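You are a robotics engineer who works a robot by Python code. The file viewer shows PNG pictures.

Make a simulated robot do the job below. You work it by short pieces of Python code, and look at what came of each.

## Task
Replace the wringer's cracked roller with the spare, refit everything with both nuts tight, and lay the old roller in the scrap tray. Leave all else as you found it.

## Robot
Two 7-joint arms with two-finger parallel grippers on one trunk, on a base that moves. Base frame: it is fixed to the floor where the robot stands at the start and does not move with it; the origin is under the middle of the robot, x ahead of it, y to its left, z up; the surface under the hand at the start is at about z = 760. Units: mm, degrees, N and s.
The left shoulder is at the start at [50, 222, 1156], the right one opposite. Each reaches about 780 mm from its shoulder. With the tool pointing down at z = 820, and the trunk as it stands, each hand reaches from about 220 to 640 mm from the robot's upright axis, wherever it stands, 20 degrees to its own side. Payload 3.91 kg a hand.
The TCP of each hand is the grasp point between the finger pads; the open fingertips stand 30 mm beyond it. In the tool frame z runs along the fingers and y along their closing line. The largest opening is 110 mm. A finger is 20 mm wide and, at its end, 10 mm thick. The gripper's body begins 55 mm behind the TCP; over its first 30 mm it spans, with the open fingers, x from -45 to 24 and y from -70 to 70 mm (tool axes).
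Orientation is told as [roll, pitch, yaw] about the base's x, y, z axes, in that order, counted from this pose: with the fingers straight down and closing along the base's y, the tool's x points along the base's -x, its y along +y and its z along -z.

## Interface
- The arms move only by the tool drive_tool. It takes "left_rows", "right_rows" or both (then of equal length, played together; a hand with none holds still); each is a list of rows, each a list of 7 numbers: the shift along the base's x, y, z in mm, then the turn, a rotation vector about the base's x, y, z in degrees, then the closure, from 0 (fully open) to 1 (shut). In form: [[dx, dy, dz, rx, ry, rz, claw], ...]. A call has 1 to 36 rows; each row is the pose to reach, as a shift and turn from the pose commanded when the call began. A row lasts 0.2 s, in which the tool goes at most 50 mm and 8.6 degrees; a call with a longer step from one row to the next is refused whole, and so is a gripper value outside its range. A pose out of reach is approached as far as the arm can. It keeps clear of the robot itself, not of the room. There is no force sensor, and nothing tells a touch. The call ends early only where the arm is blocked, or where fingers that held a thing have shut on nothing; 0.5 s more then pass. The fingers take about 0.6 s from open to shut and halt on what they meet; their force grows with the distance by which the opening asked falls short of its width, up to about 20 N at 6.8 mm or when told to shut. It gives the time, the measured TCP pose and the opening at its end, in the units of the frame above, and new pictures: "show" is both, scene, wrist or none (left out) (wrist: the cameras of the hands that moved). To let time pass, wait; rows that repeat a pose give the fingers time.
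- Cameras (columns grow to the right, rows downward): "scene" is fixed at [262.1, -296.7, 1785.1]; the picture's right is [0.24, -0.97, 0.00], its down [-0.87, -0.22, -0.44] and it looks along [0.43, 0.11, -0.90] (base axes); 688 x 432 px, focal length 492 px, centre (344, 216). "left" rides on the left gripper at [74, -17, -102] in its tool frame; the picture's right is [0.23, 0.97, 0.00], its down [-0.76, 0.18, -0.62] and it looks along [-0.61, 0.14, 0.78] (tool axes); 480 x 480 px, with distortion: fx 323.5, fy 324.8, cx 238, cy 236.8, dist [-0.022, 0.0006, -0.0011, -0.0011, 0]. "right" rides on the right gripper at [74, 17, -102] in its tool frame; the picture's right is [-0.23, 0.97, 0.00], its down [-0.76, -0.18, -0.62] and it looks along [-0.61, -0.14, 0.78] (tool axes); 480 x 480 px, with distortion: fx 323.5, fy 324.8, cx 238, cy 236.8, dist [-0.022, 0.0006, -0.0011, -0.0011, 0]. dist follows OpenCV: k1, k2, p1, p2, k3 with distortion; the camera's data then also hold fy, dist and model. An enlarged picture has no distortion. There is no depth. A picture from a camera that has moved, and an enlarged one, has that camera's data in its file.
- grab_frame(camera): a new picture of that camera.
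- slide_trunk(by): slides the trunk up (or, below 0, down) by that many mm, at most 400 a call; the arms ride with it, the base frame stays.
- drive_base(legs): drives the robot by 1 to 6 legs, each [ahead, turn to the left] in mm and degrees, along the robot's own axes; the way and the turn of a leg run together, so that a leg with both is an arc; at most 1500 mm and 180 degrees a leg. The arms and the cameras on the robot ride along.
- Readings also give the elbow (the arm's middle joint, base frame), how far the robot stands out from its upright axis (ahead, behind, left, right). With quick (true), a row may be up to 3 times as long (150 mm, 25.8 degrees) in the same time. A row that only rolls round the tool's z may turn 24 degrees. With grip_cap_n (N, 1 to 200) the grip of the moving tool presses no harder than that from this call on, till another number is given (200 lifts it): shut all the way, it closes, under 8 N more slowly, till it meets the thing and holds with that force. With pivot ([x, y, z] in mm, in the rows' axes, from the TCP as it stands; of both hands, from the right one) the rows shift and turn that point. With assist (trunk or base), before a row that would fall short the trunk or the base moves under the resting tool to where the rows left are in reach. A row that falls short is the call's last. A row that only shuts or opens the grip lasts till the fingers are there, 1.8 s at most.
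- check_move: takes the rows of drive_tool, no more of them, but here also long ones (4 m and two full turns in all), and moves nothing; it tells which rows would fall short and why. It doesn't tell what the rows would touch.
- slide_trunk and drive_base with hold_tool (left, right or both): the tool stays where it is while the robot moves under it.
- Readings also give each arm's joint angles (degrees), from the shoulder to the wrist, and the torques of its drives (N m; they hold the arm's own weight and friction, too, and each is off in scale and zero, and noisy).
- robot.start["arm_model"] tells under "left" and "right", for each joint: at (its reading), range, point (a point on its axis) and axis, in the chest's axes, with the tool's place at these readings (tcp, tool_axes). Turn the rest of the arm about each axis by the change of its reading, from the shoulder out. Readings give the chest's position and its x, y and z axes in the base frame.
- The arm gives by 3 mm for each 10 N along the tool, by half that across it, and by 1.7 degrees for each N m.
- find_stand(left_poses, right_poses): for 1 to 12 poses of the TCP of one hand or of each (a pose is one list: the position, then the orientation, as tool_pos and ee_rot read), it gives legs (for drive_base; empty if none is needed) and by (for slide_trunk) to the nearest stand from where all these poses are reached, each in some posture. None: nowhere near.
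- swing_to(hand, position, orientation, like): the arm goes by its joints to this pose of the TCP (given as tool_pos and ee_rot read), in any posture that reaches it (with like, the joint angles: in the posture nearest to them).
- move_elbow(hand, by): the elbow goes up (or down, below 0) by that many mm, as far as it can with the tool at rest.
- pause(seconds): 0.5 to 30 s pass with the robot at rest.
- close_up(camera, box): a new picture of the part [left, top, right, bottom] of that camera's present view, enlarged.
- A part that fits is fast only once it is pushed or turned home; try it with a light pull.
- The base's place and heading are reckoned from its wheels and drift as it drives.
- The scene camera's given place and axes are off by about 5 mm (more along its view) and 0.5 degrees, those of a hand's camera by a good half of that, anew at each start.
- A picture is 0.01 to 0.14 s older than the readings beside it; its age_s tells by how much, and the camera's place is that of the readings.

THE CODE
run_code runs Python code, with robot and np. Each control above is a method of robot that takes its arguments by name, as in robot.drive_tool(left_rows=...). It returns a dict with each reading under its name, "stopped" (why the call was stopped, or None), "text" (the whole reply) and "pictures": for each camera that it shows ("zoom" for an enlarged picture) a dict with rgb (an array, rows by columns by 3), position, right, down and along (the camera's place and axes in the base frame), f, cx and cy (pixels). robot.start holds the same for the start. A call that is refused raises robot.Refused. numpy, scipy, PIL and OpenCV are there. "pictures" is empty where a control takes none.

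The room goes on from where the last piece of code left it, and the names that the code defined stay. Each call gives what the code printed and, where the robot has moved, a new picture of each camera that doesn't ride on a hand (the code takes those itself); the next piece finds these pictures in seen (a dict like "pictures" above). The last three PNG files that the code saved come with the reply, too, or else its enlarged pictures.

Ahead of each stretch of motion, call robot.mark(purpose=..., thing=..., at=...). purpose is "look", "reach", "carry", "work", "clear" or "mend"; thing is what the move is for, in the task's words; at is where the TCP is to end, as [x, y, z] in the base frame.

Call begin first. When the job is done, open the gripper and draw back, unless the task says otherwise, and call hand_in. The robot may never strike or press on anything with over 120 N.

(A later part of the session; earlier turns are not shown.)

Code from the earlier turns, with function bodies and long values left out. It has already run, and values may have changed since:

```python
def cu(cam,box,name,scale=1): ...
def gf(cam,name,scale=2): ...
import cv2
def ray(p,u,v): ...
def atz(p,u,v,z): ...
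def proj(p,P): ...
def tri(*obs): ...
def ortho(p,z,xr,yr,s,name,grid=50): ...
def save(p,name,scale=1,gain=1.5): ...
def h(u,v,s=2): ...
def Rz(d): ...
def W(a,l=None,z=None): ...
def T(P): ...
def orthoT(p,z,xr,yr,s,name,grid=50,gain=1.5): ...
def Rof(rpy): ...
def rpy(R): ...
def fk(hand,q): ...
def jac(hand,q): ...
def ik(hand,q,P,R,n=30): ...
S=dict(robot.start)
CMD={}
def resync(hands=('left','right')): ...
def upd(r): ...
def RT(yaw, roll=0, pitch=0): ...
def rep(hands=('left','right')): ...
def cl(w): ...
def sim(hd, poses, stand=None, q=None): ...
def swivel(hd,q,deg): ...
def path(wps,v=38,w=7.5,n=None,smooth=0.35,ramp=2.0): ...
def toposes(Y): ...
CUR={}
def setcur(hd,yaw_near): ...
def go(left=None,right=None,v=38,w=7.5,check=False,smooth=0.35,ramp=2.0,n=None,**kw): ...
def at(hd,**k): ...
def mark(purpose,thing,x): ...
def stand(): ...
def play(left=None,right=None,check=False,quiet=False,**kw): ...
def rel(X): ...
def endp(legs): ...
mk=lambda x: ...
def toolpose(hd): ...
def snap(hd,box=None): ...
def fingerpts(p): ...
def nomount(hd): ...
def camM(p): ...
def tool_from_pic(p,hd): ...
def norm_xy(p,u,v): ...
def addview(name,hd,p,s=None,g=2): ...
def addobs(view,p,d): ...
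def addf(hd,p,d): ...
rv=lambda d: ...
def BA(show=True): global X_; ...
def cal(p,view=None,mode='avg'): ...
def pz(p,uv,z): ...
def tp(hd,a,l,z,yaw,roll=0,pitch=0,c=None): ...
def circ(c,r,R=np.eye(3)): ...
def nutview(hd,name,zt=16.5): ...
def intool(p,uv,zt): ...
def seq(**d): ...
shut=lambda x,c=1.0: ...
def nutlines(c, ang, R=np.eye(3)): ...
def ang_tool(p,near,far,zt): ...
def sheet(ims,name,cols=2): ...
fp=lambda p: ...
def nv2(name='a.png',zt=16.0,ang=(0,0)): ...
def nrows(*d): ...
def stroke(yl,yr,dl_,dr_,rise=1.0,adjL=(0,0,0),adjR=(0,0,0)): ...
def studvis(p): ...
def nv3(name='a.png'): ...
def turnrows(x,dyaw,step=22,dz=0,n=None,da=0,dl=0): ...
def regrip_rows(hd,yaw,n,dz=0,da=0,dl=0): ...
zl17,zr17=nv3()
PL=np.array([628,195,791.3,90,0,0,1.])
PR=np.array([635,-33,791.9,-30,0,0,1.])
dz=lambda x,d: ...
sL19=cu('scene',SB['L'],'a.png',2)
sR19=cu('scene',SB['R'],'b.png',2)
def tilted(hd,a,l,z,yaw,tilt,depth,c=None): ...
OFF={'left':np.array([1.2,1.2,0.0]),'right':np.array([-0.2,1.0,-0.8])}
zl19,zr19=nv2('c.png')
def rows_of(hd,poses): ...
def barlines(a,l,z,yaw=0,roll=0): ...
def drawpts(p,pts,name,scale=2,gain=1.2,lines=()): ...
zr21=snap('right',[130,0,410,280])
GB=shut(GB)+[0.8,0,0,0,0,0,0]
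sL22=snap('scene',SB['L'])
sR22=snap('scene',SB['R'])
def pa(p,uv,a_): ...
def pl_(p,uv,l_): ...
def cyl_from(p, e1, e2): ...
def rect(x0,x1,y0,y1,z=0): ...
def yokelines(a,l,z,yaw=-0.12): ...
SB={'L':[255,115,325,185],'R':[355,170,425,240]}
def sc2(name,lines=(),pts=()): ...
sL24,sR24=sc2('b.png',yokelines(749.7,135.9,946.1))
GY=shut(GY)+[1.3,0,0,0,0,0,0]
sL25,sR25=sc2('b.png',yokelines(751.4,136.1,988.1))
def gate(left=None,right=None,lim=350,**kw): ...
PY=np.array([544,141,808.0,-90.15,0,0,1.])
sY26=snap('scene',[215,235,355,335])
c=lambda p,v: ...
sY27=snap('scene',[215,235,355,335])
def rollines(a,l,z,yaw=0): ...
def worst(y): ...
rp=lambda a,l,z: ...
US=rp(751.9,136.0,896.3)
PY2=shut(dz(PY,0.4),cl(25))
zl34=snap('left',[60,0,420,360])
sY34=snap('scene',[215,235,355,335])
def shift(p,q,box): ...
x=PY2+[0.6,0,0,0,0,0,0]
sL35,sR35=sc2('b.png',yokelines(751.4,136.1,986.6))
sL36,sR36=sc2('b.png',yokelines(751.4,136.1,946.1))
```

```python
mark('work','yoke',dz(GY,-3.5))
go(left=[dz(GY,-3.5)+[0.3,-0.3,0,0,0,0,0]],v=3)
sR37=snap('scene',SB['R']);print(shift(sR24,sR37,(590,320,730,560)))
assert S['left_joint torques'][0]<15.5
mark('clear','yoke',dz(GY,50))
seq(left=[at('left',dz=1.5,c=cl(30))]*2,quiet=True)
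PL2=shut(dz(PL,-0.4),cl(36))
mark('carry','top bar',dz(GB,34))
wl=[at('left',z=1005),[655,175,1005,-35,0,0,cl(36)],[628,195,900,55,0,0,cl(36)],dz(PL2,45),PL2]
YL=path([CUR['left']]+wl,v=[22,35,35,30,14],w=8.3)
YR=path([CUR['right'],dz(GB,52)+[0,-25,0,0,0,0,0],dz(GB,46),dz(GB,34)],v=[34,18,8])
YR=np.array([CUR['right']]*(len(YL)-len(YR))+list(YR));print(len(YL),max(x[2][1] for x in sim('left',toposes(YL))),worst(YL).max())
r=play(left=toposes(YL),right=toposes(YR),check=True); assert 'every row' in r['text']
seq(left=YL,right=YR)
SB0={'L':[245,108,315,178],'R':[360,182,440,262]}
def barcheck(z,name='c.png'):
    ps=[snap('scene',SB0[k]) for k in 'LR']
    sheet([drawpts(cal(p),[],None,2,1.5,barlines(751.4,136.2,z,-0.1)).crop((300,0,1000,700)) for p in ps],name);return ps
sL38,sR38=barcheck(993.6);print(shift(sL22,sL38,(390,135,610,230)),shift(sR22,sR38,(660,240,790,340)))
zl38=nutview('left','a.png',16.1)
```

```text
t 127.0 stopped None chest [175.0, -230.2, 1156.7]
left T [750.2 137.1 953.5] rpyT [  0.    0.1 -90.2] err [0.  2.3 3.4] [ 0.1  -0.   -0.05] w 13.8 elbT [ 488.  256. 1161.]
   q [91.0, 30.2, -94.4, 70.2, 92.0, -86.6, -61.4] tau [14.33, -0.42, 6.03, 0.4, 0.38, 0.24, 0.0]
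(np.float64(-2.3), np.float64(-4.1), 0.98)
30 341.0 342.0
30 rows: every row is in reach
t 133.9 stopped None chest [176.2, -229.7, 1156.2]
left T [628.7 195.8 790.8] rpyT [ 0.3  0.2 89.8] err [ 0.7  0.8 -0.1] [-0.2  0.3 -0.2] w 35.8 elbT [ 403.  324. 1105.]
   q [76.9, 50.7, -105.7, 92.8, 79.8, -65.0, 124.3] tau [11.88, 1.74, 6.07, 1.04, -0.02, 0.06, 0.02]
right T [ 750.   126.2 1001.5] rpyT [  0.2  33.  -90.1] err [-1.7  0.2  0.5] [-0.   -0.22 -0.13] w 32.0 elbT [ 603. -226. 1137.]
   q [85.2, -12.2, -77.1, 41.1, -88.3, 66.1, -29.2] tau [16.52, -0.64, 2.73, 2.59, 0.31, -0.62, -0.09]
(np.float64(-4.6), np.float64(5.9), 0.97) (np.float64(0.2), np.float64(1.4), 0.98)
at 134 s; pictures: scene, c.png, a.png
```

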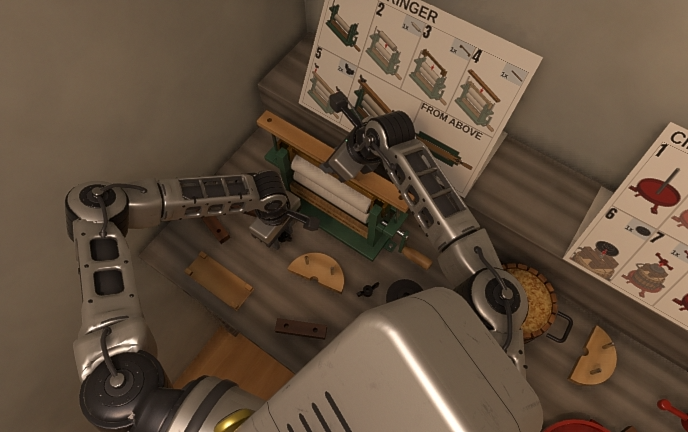

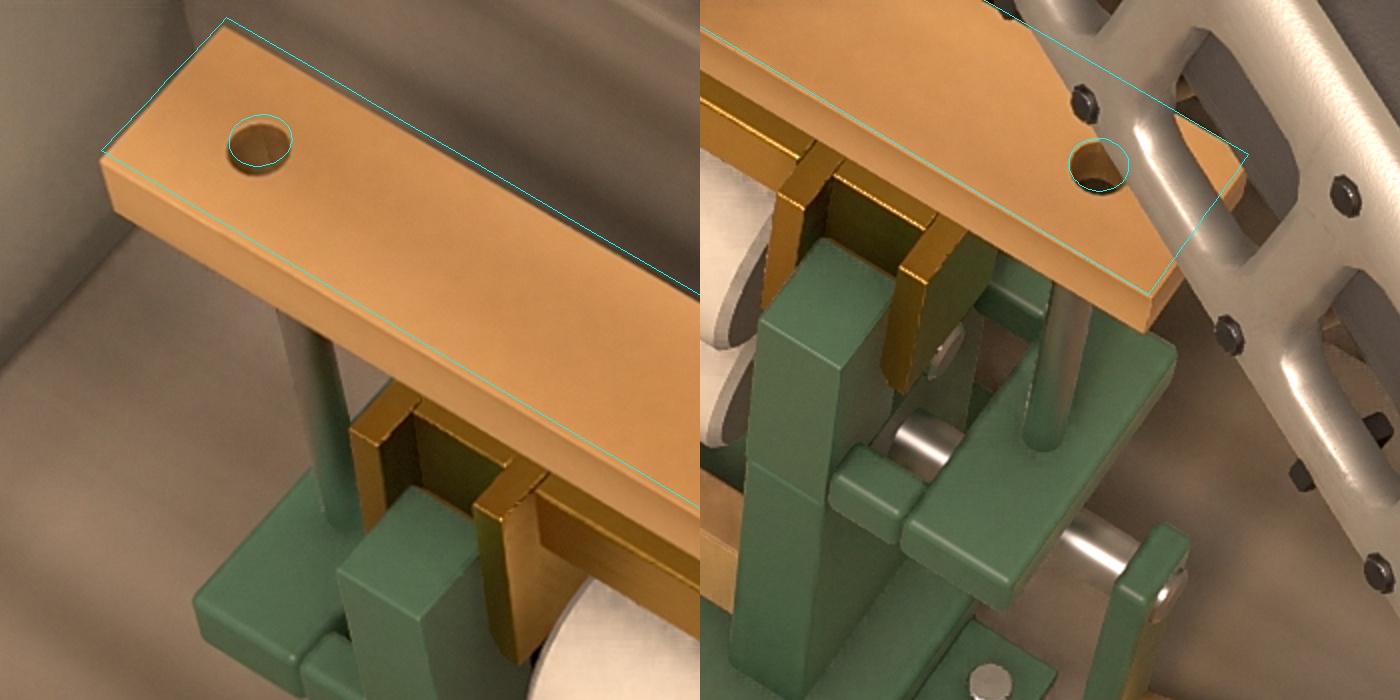

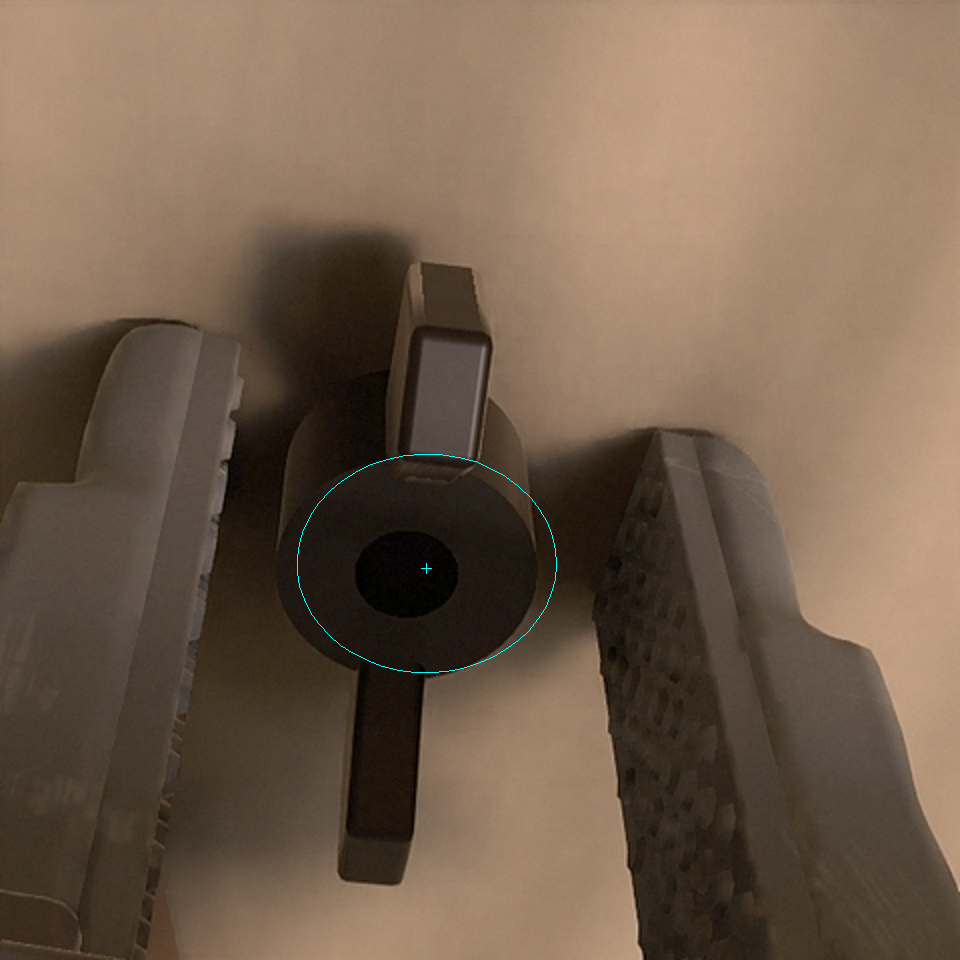

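```python
GB2=GB+[0.7,0,0,-0.17,0,0,0]
mark('carry','top bar',GB2)
go(right=[dz(GB2,30),dz(GB2,18)],v=4)
sL39,sR39=barcheck(977.6,'b.png')
assert S['right_joint torques'][0]>14.5
go(right=[dz(GB2,-2.5)],v=6)
sL40,sR40=barcheck(959.6,'c.png');print(shift(sL19,sL40,(420,260,520,350)),shift(sR19,sR40,(660,340,760,430)))
```

```text
t 135.6 stopped None chest [176.2, -229.7, 1156.2]
right T [751.8 125.7 985.5] rpyT [  0.2  33.  -90.1] err [-0.6 -0.3  0.5] [-0.   -0.31  0.02] w 32.0 elbT [ 603. -223. 1128.]
   q [83.6, -12.6, -77.7, 40.1, -88.7, 64.8, -30.3] tau [15.98, -1.09, 2.58, 2.76, 0.26, -0.71, -0.11]
t 137.0 stopped None chest [174.0, -231.3, 1157.8]
right T [751.9 127.7 971.2] rpyT [  0.1  33.1 -89.9] err [-0.5  1.7  6.7] [ 0.1  -0.23  0.27] w 32.0 elbT [ 601. -220. 1121.]
   q [82.1, -13.1, -78.2, 38.9, -88.9, 63.6, -31.6] tau [8.83, -0.51, -0.47, 2.41, -0.18, -0.02, -0.14]
(np.float64(-2.5), np.float64(-0.1), 0.99) (np.float64(-415.3), np.float64(19.2), 0.89)
at 137 s; pictures: scene, b.png, c.png
```

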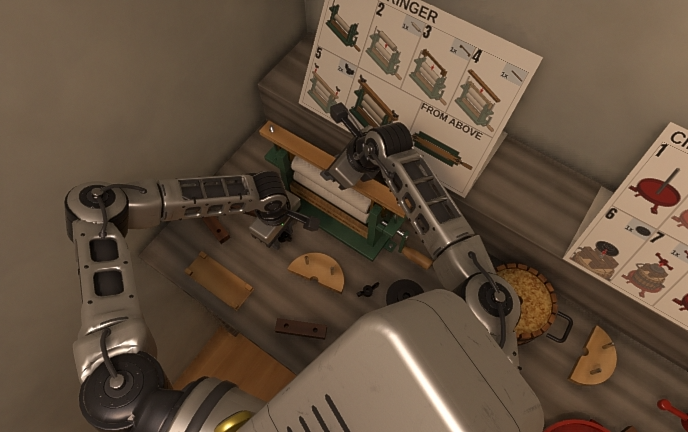

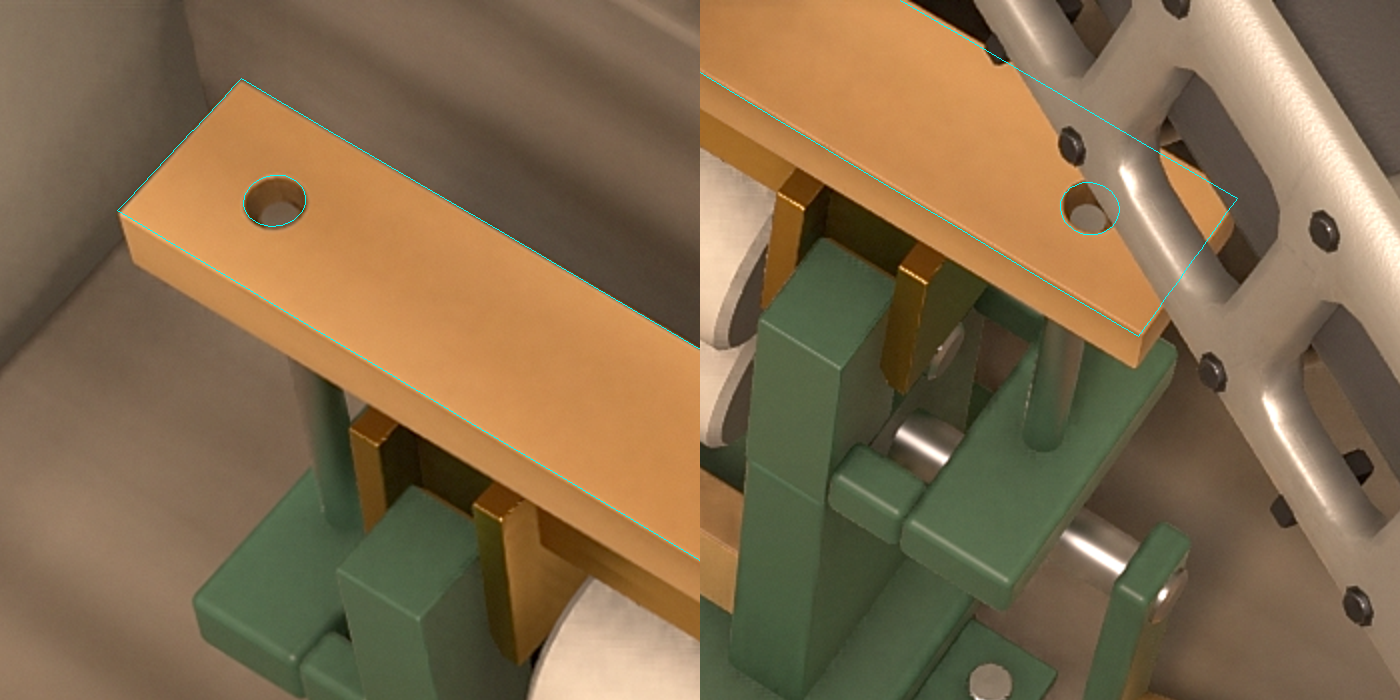

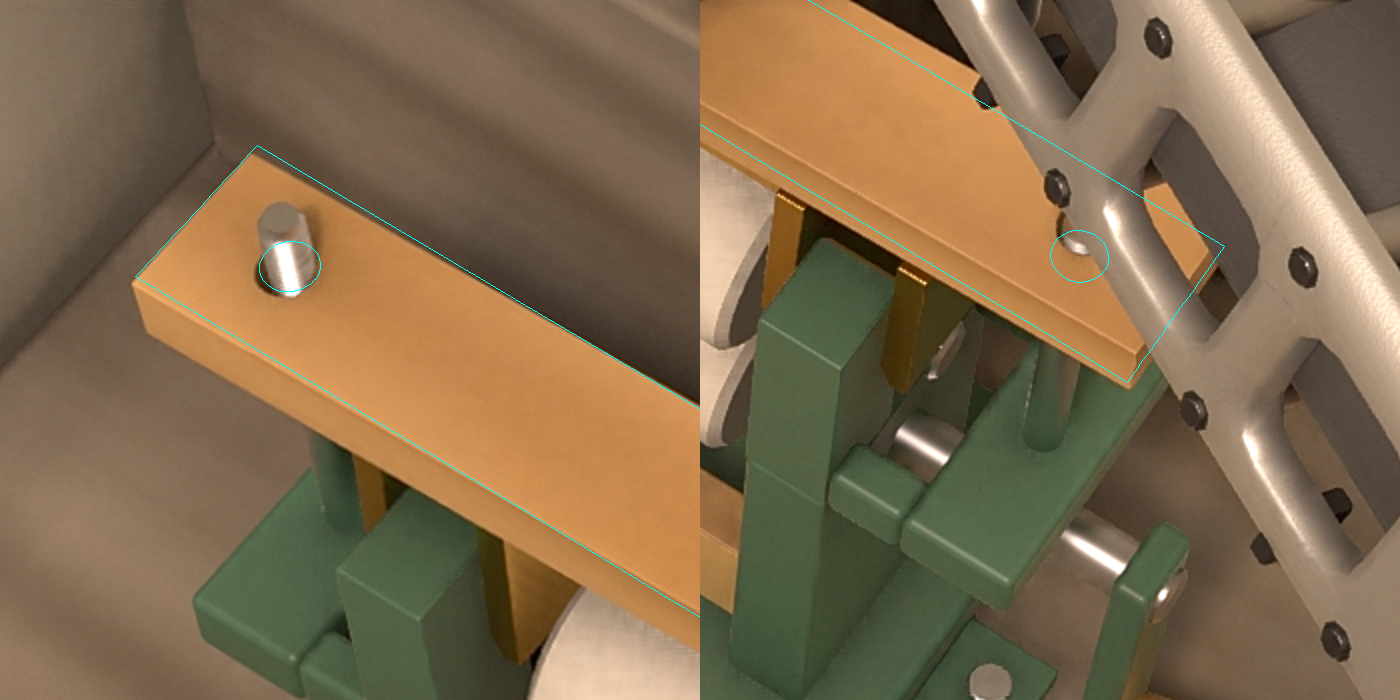

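```python
zA=snap('scene',[385,188,417,226]);drawpts(zA,[],'a.png',gain=1.5)
zB=snap('scene',[256,118,288,146]);drawpts(zB,[],'b.png',gain=1.5)
zr41=snap('right',[130,0,410,280])
sheet([drawpts(zr21,[],None,1.5),drawpts(zr41,[],None,1.5)],'c.png')
A_=cal(zA);B_=cal(zB)
print([(z,(proj(A_,W(751.0,-15.4,z))[0]*2+.5).round()) for z in(973.5,969,967,965,959.6,954)],[(z,(proj(B_,W(751.6,287.9,z))[0]*2+.5).round()) for z in(973.5,960,958)])
```

```text
[(973.5, array([662., 326.])), (969, array([656., 351.])), (967, array([654., 362.])), (965, array([652., 373.])), (959.6, array([645., 403.])), (954, array([639., 434.]))] [(973.5, array([659., 231.])), (960, array([688., 354.])), (958, array([692., 372.]))]
at 137 s; pictures: a.png, b.png, c.png
```

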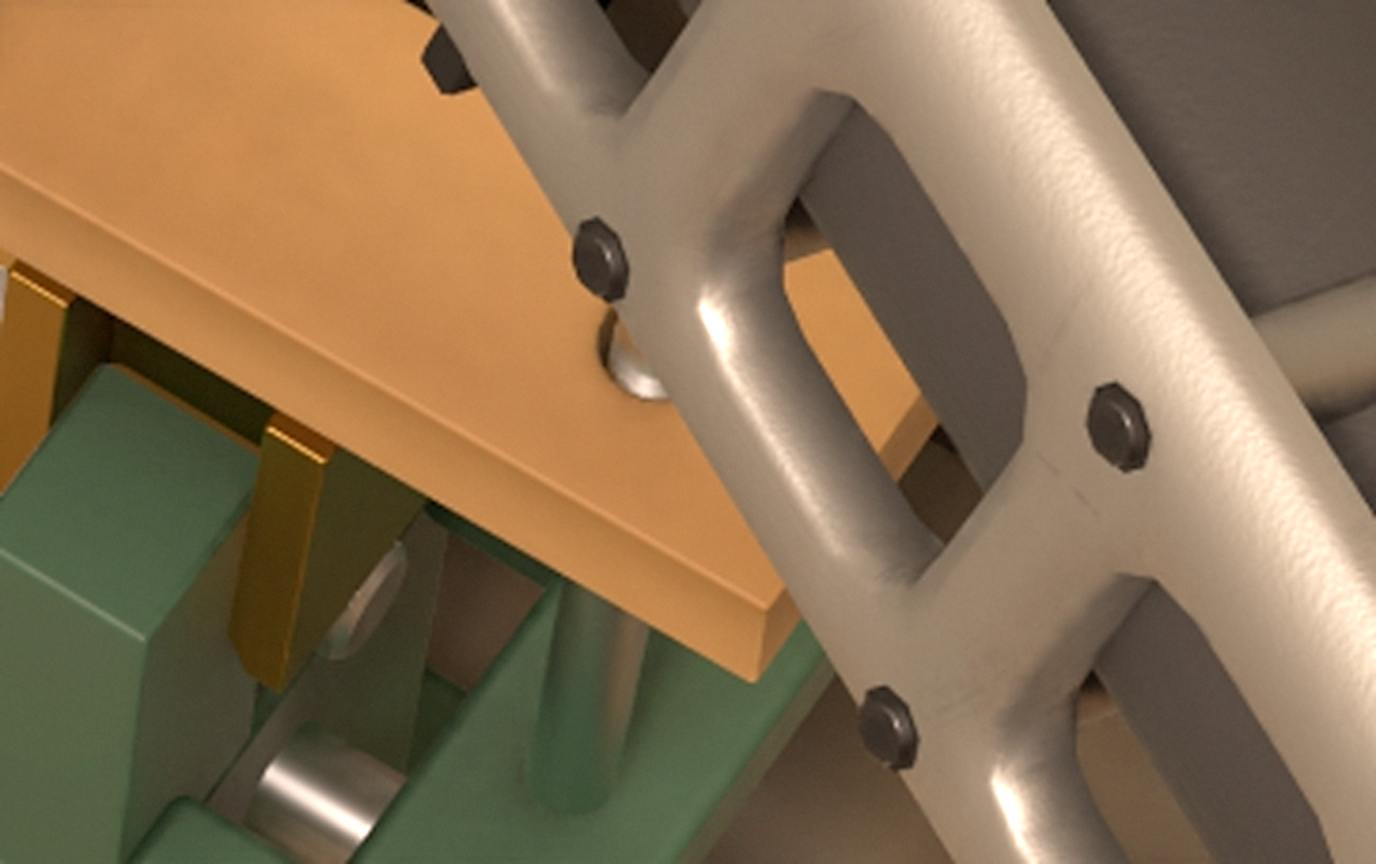

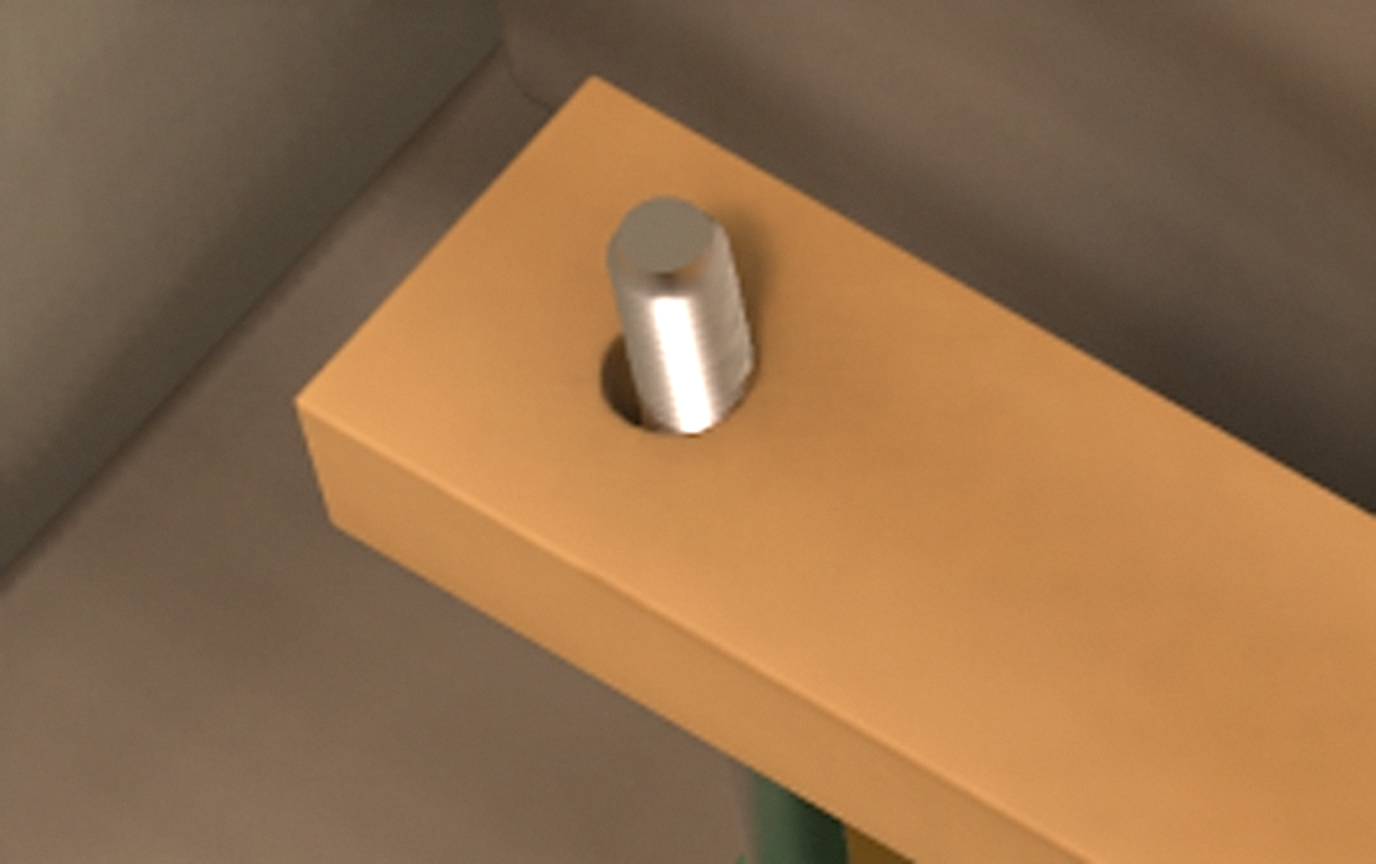

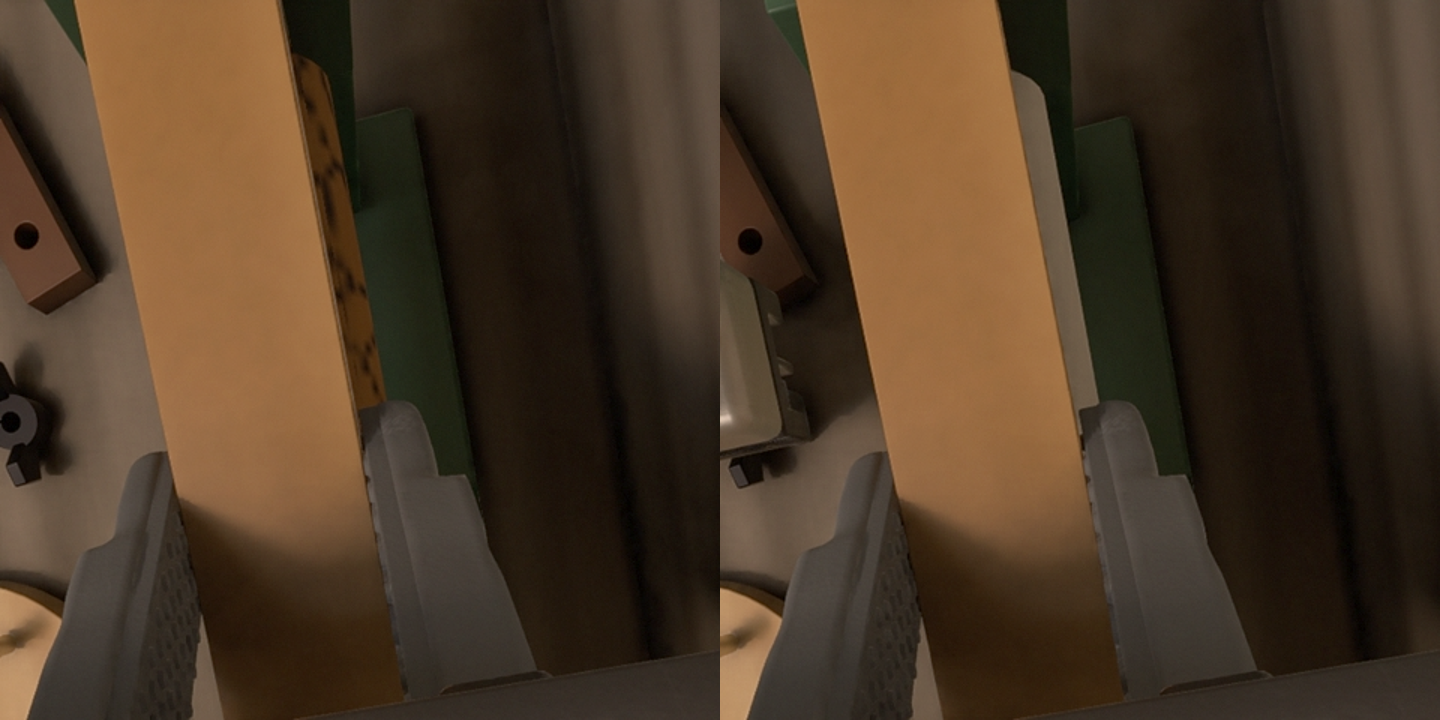

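```python
GB3=GB2+[-0.4,-0.8,0,-0.28,0,0,0]
mark('mend','top bar',GB3)
go(right=[dz(GB3,5.0)],v=4)
sL41,sR41=barcheck(959.6,'a.png')
go(right=[dz(GB3,-1.5)],v=2.5)
sL42,sR42=barcheck(959.6,'c.png')
```

```text
t 138.1 stopped None chest [175.5, -230.3, 1157.5]
right T [751.3 125.3 970.4] rpyT [ -0.1  32.7 -90.7] err [-0.7  0.1 -1.6] [-0.3  -0.21 -0.18] w 32.0 elbT [ 601. -220. 1124.]
   q [82.3, -12.8, -78.3, 39.5, -89.0, 63.9, -30.5] tau [16.81, -1.32, 2.38, 2.83, 0.29, -0.57, -0.11]
t 139.3 stopped None chest [175.2, -230.4, 1157.6]
right T [750.3 125.7 966.3] rpyT [ -0.4  33.2 -90.5] err [-1.7  0.5  0.8] [0.2  0.03 0.18] w 32.0 elbT [ 603. -227. 1118.]
   q [81.6, -12.4, -78.4, 40.1, -89.0, 63.1, -30.7] tau [15.2, -1.22, 1.49, 2.63, -0.02, -0.36, -0.03]
at 139 s; pictures: scene, a.png, c.png
```

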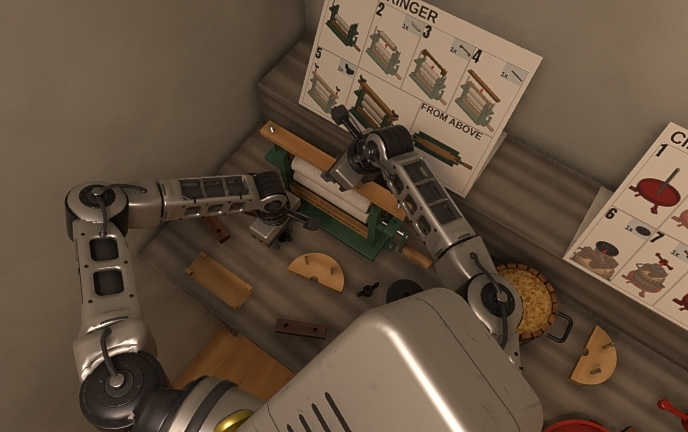

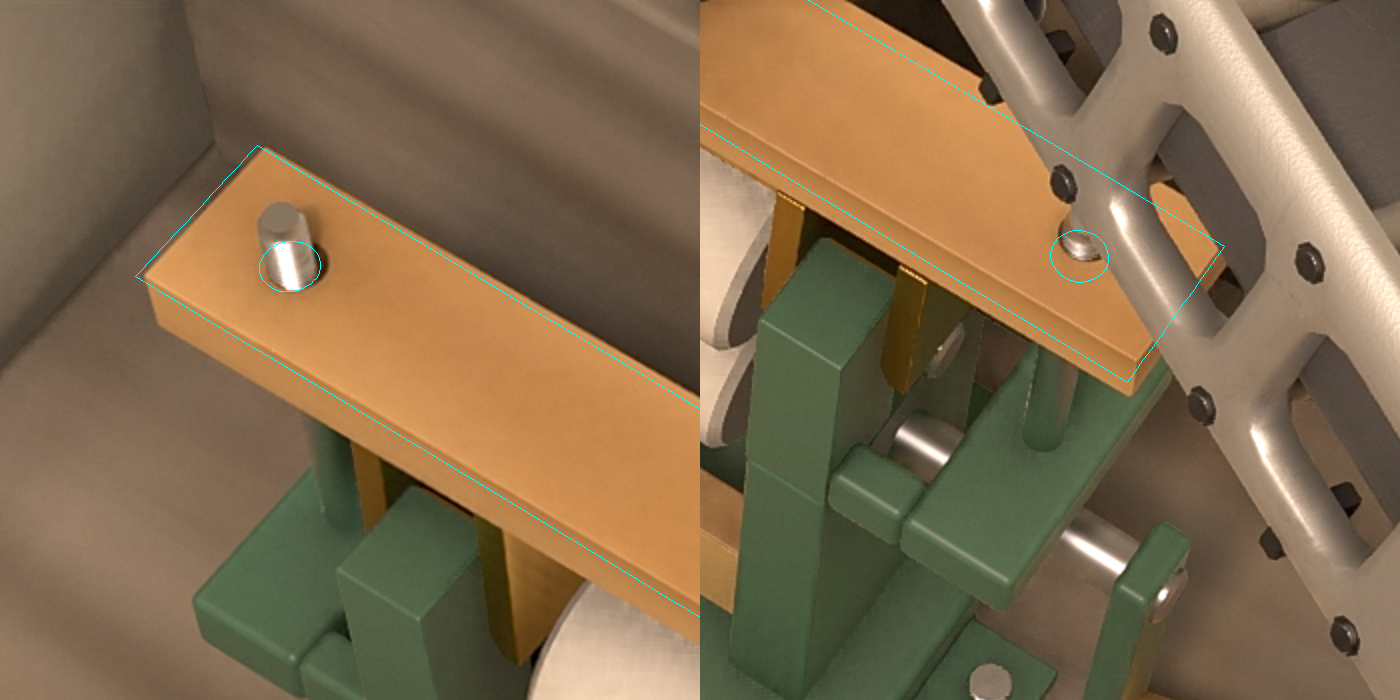

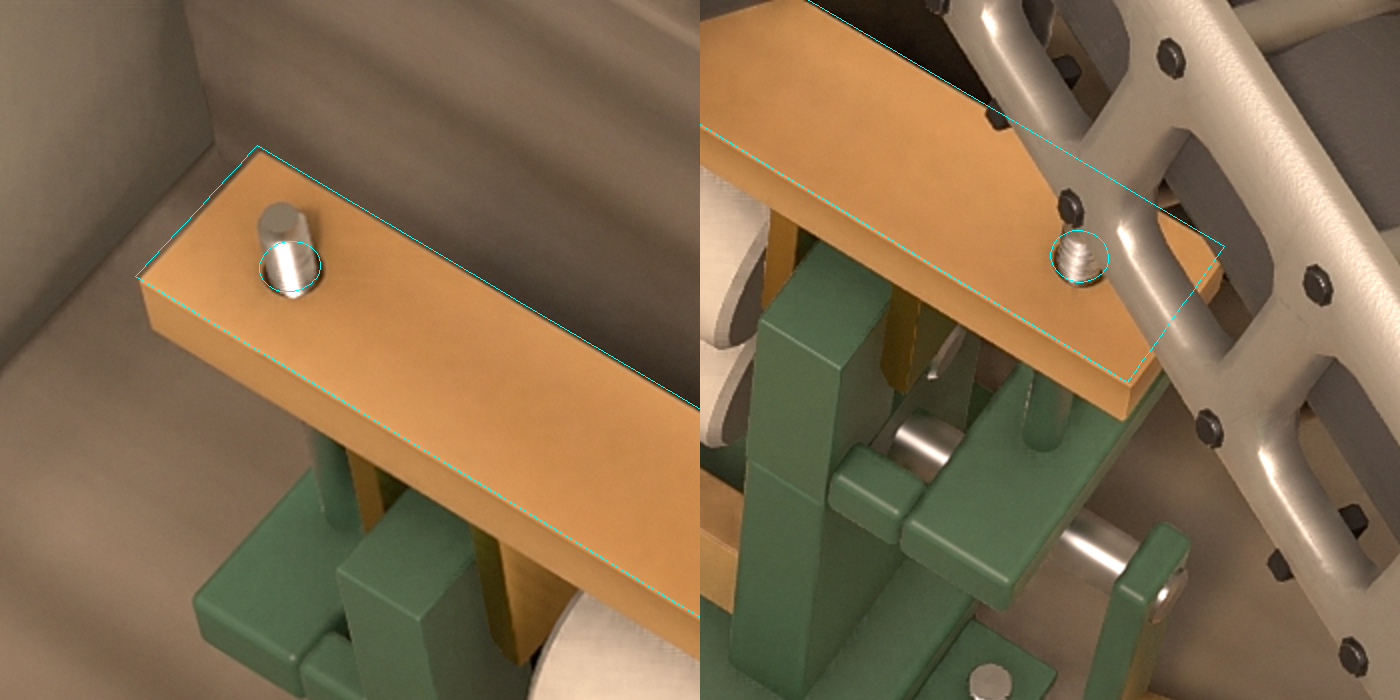

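```python
eL=intool(zl38,(406.5,574),16.1);dL=T(CMD['left'][1]@[eL[0],eL[1],0]);print(eL,dL)
mark('clear','top bar',dz(GB3,55))
seq(right=[at('right',c=cl(48))],quiet=True)
eR=intool(zr19,(1480.5-960,526),16.6);dR=T(RT(-30)@[eR[0],eR[1],0]);print(eR,dR)
PR2=shut(PR+[dR[0],dR[1],-0.3,0,0,0,0],cl(36))
mark('reach','nuts',PR2)
YR=path([CUR['right'],at('right',dl=-15,dz=50),[690,40,1020,-70,22,0,cl(42)],[637,-30,920,-42,4,0,cl(36)],dz(PR2,45),PR2],v=[20,35,38,32,14],w=8.0)
xl=at('left',da=dL[0],dl=dL[1],c=cl(30))
YL=[xl]*3+[shut(xl)]*(len(YR)-3)
r=play(left=toposes(np.array(YL)),right=toposes(YR),check=True); assert 'every row' in r['text']
seq(left=YL,right=YR)
zl43,zr43=nv2('a.png',16.1); sL43,sR43=barcheck(959.6,'c.png')
```

```text
[-0.92 -1.54 16.1 ] [1.54 0.92 0.  ]
[ 0.62 -0.78 16.6 ] [-0.92693575 -0.36549981  0.        ]
18 rows: every row is in reach
t 144.0 stopped None chest [175.4, -230.3, 1157.6]
left T [629.4 196.8 792.4] rpyT [ 0.2  0.2 89.8] err [-0.2  0.9  1.5] [-0.2  0.2 -0.2] w 21.2 elbT [ 403.  327. 1106.]
   q [77.0, 50.5, -105.5, 92.3, 80.1, -65.2, 123.9] tau [11.91, 1.51, 6.24, 0.87, 0.06, 0.05, 0.01]
right T [634.6 -32.8 791. ] rpyT [  0.1  -0.1 -30.2] err [ 0.5  0.6 -0.6] [ 0.04 -0.14 -0.2 ] w 35.8 elbT [ 620. -307. 1071.]
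   q [74.0, 3.9, -103.9, 79.7, -103.9, 72.9, -58.8] tau [12.84, -1.58, 3.3, 2.28, -0.05, -0.21, -0.12]
at 144 s; pictures: scene, a.png, c.png
```

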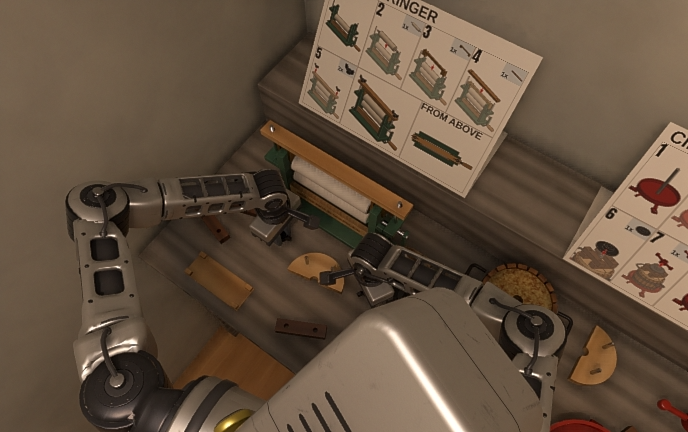

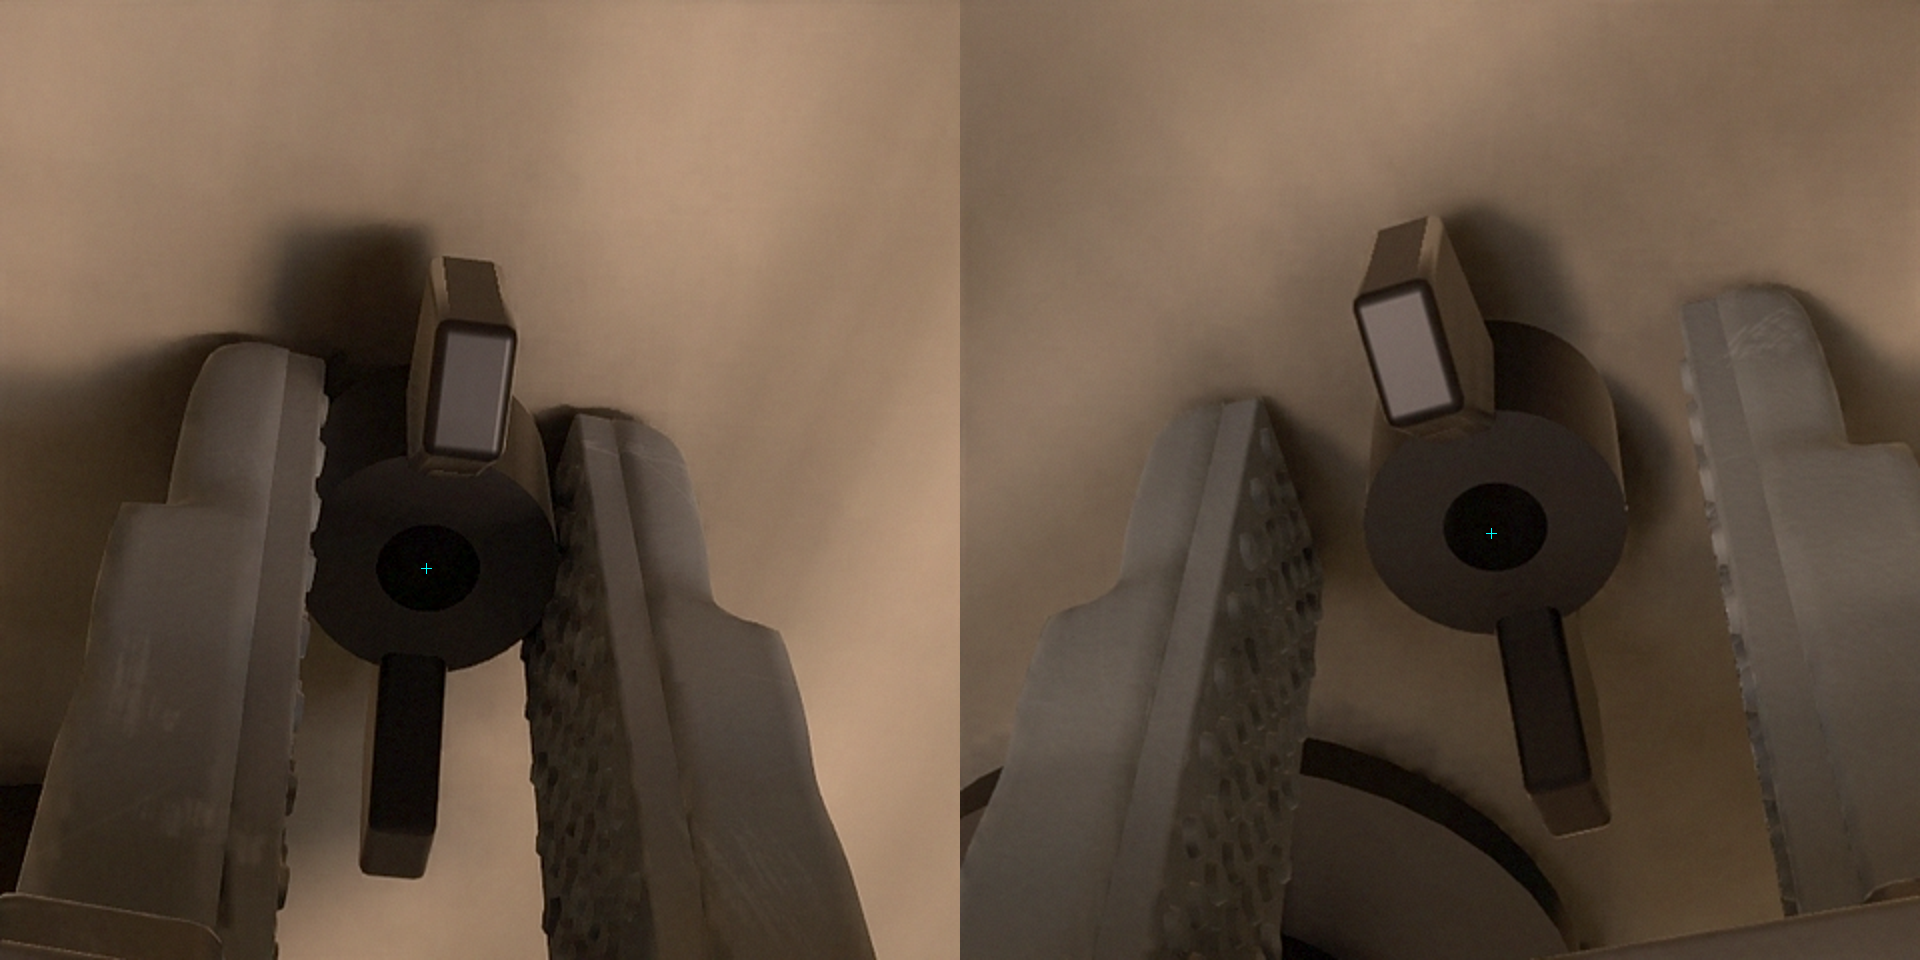

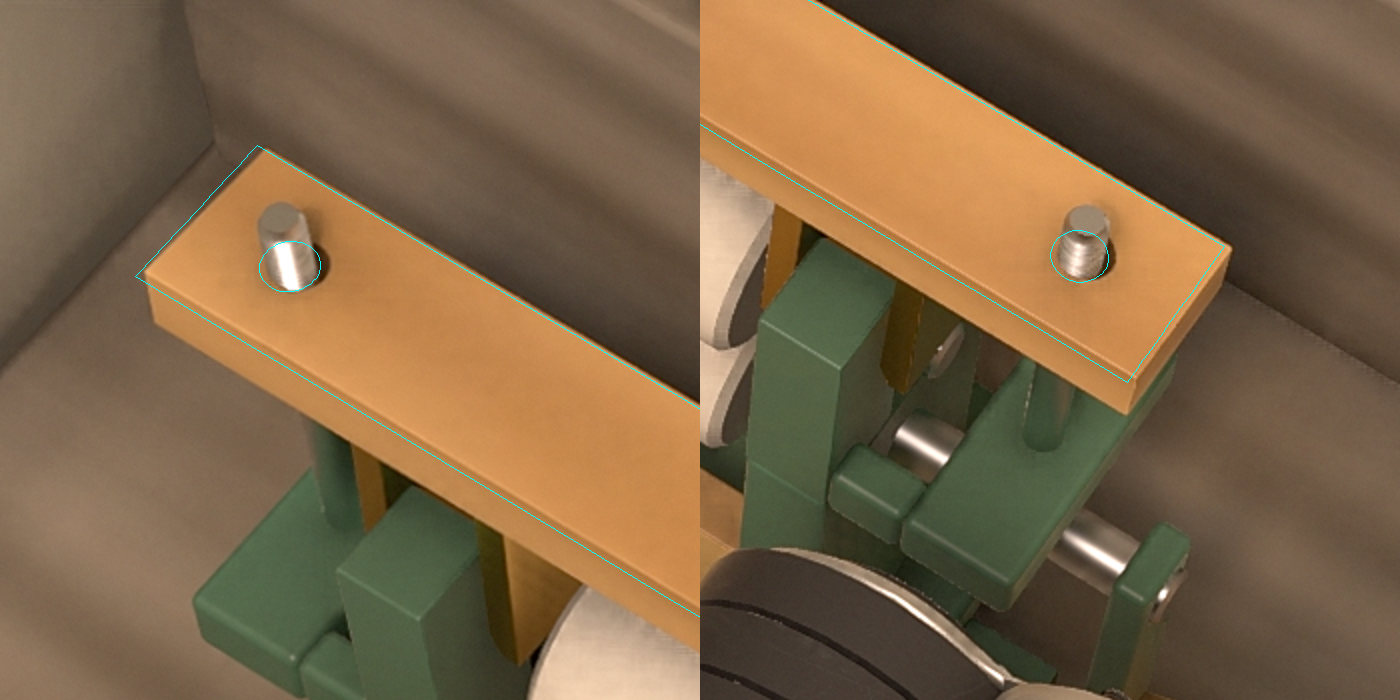

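```python
eR=intool(zr43,(535.5,527),16.3);dR=T(CMD['right'][1]@[eR[0],eR[1],0]);print(eR,dR)
xr=at('right',da=dR[0],dl=dR[1],c=cl(28))
seq(right=[xr,shut(xr)]); assert 20<S['right_width']<22.5
HL=np.array([750.7,286.8,1009.0,166,0,0,1.]);HR=np.array([751.0,-16.3,1009.7,52,0,0,1.])
mark('carry','nuts',dz(HL,-12))
gate(left=[at('left',dz=30),[655,215,1010,128,0,0,1],dz(HL,24),HL],right=[at('right',dz=30),[655,-30,1010,16,0,0,1],dz(HR,24),HR],v=[18,40,32,10],w=8.2)
zl44,zr44=nv2('a.png',16.1)
def locate(pref,pnew,hd,boxes):
    # lateral place of the tool axis at nut height, against a picture taken with the nut on the stud
    out=[]
    for box,z in boxes:
        dx,dy,q=shift(pref,pnew,box);u,v=(box[0]+box[2])/2,(box[1]+box[3])/2
        z0=pref['cP'][2]+OFF[hd][2]-z;z1=pnew['cP'][2]+OFF[hd][2]-z
        A=intool(pref,(u,v),z0);B=intool(pnew,(u+dx,v+dy),z1)
        out.append((T(pnew['cR']@B-pref['cR']@A)[:2].round(2),q))
    return out
sheet([drawpts(p,[],None,2,1.7) for p in(zl17,zr17)],'b.png')
s44=snap('scene',SB0['L']);s44r=snap('scene',SB0['R'])
sheet([drawpts(cal(p),[],None,2,1.5,[W(circ([*c,z],10.86)) for z in(976.4,992.9)]).crop((300,0,1000,500)) for p,c in((s44,(751.6,287.9)),(s44r,(751.0,-15.4)))],'c.png')
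```

```text
[ 0.42  0.45 16.3 ] [-0.13873067  0.59971143  0.        ]
t 144.8 stopped None chest [175.4, -230.3, 1157.6]
right T [634.7 -31.3 790.5] rpyT [  0.1  -0.1 -30.2] err [ 0.7  1.4 -1.1] [ 0.04 -0.14 -0.2 ] w 21.3 elbT [ 618. -306. 1072.]
   q [74.0, 3.8, -103.9, 79.6, -103.9, 72.9, -58.8] tau [13.3, -1.22, 3.49, 2.59, 0.0, -0.12, -0.08]
predicted left elbow l 340.0
17 rows: every row is in reach
t 148.7 stopped None chest [175.4, -230.3, 1157.5]
left T [ 751.4  286.7 1007.9] rpyT [ -0.4   0.1 165.9] err [ 0.7 -0.1 -1.1] [ 0.36 -0.19 -0.1 ] w 21.2 elbT [ 465.  287. 1185.]
   q [96.7, 37.7, -94.9, 52.7, 94.5, -92.5, 169.7] tau [15.24, -0.62, 5.48, -0.21, -0.02, 0.1, -0.04]
right T [ 751.3  -15.3 1009.9] rpyT [ 0.2 -0.1 51.9] err [0.3 1.  0.2] [ 0.2  0.1 -0.1] w 21.3 elbT [ 623. -275. 1181.]
   q [94.5, -1.9, -88.6, 54.4, -86.9, 93.5, -164.4] tau [16.13, 1.1, 2.92, 1.38, 0.02, -0.04, -0.07]
at 149 s; pictures: scene, a.png, b.png, c.png
```

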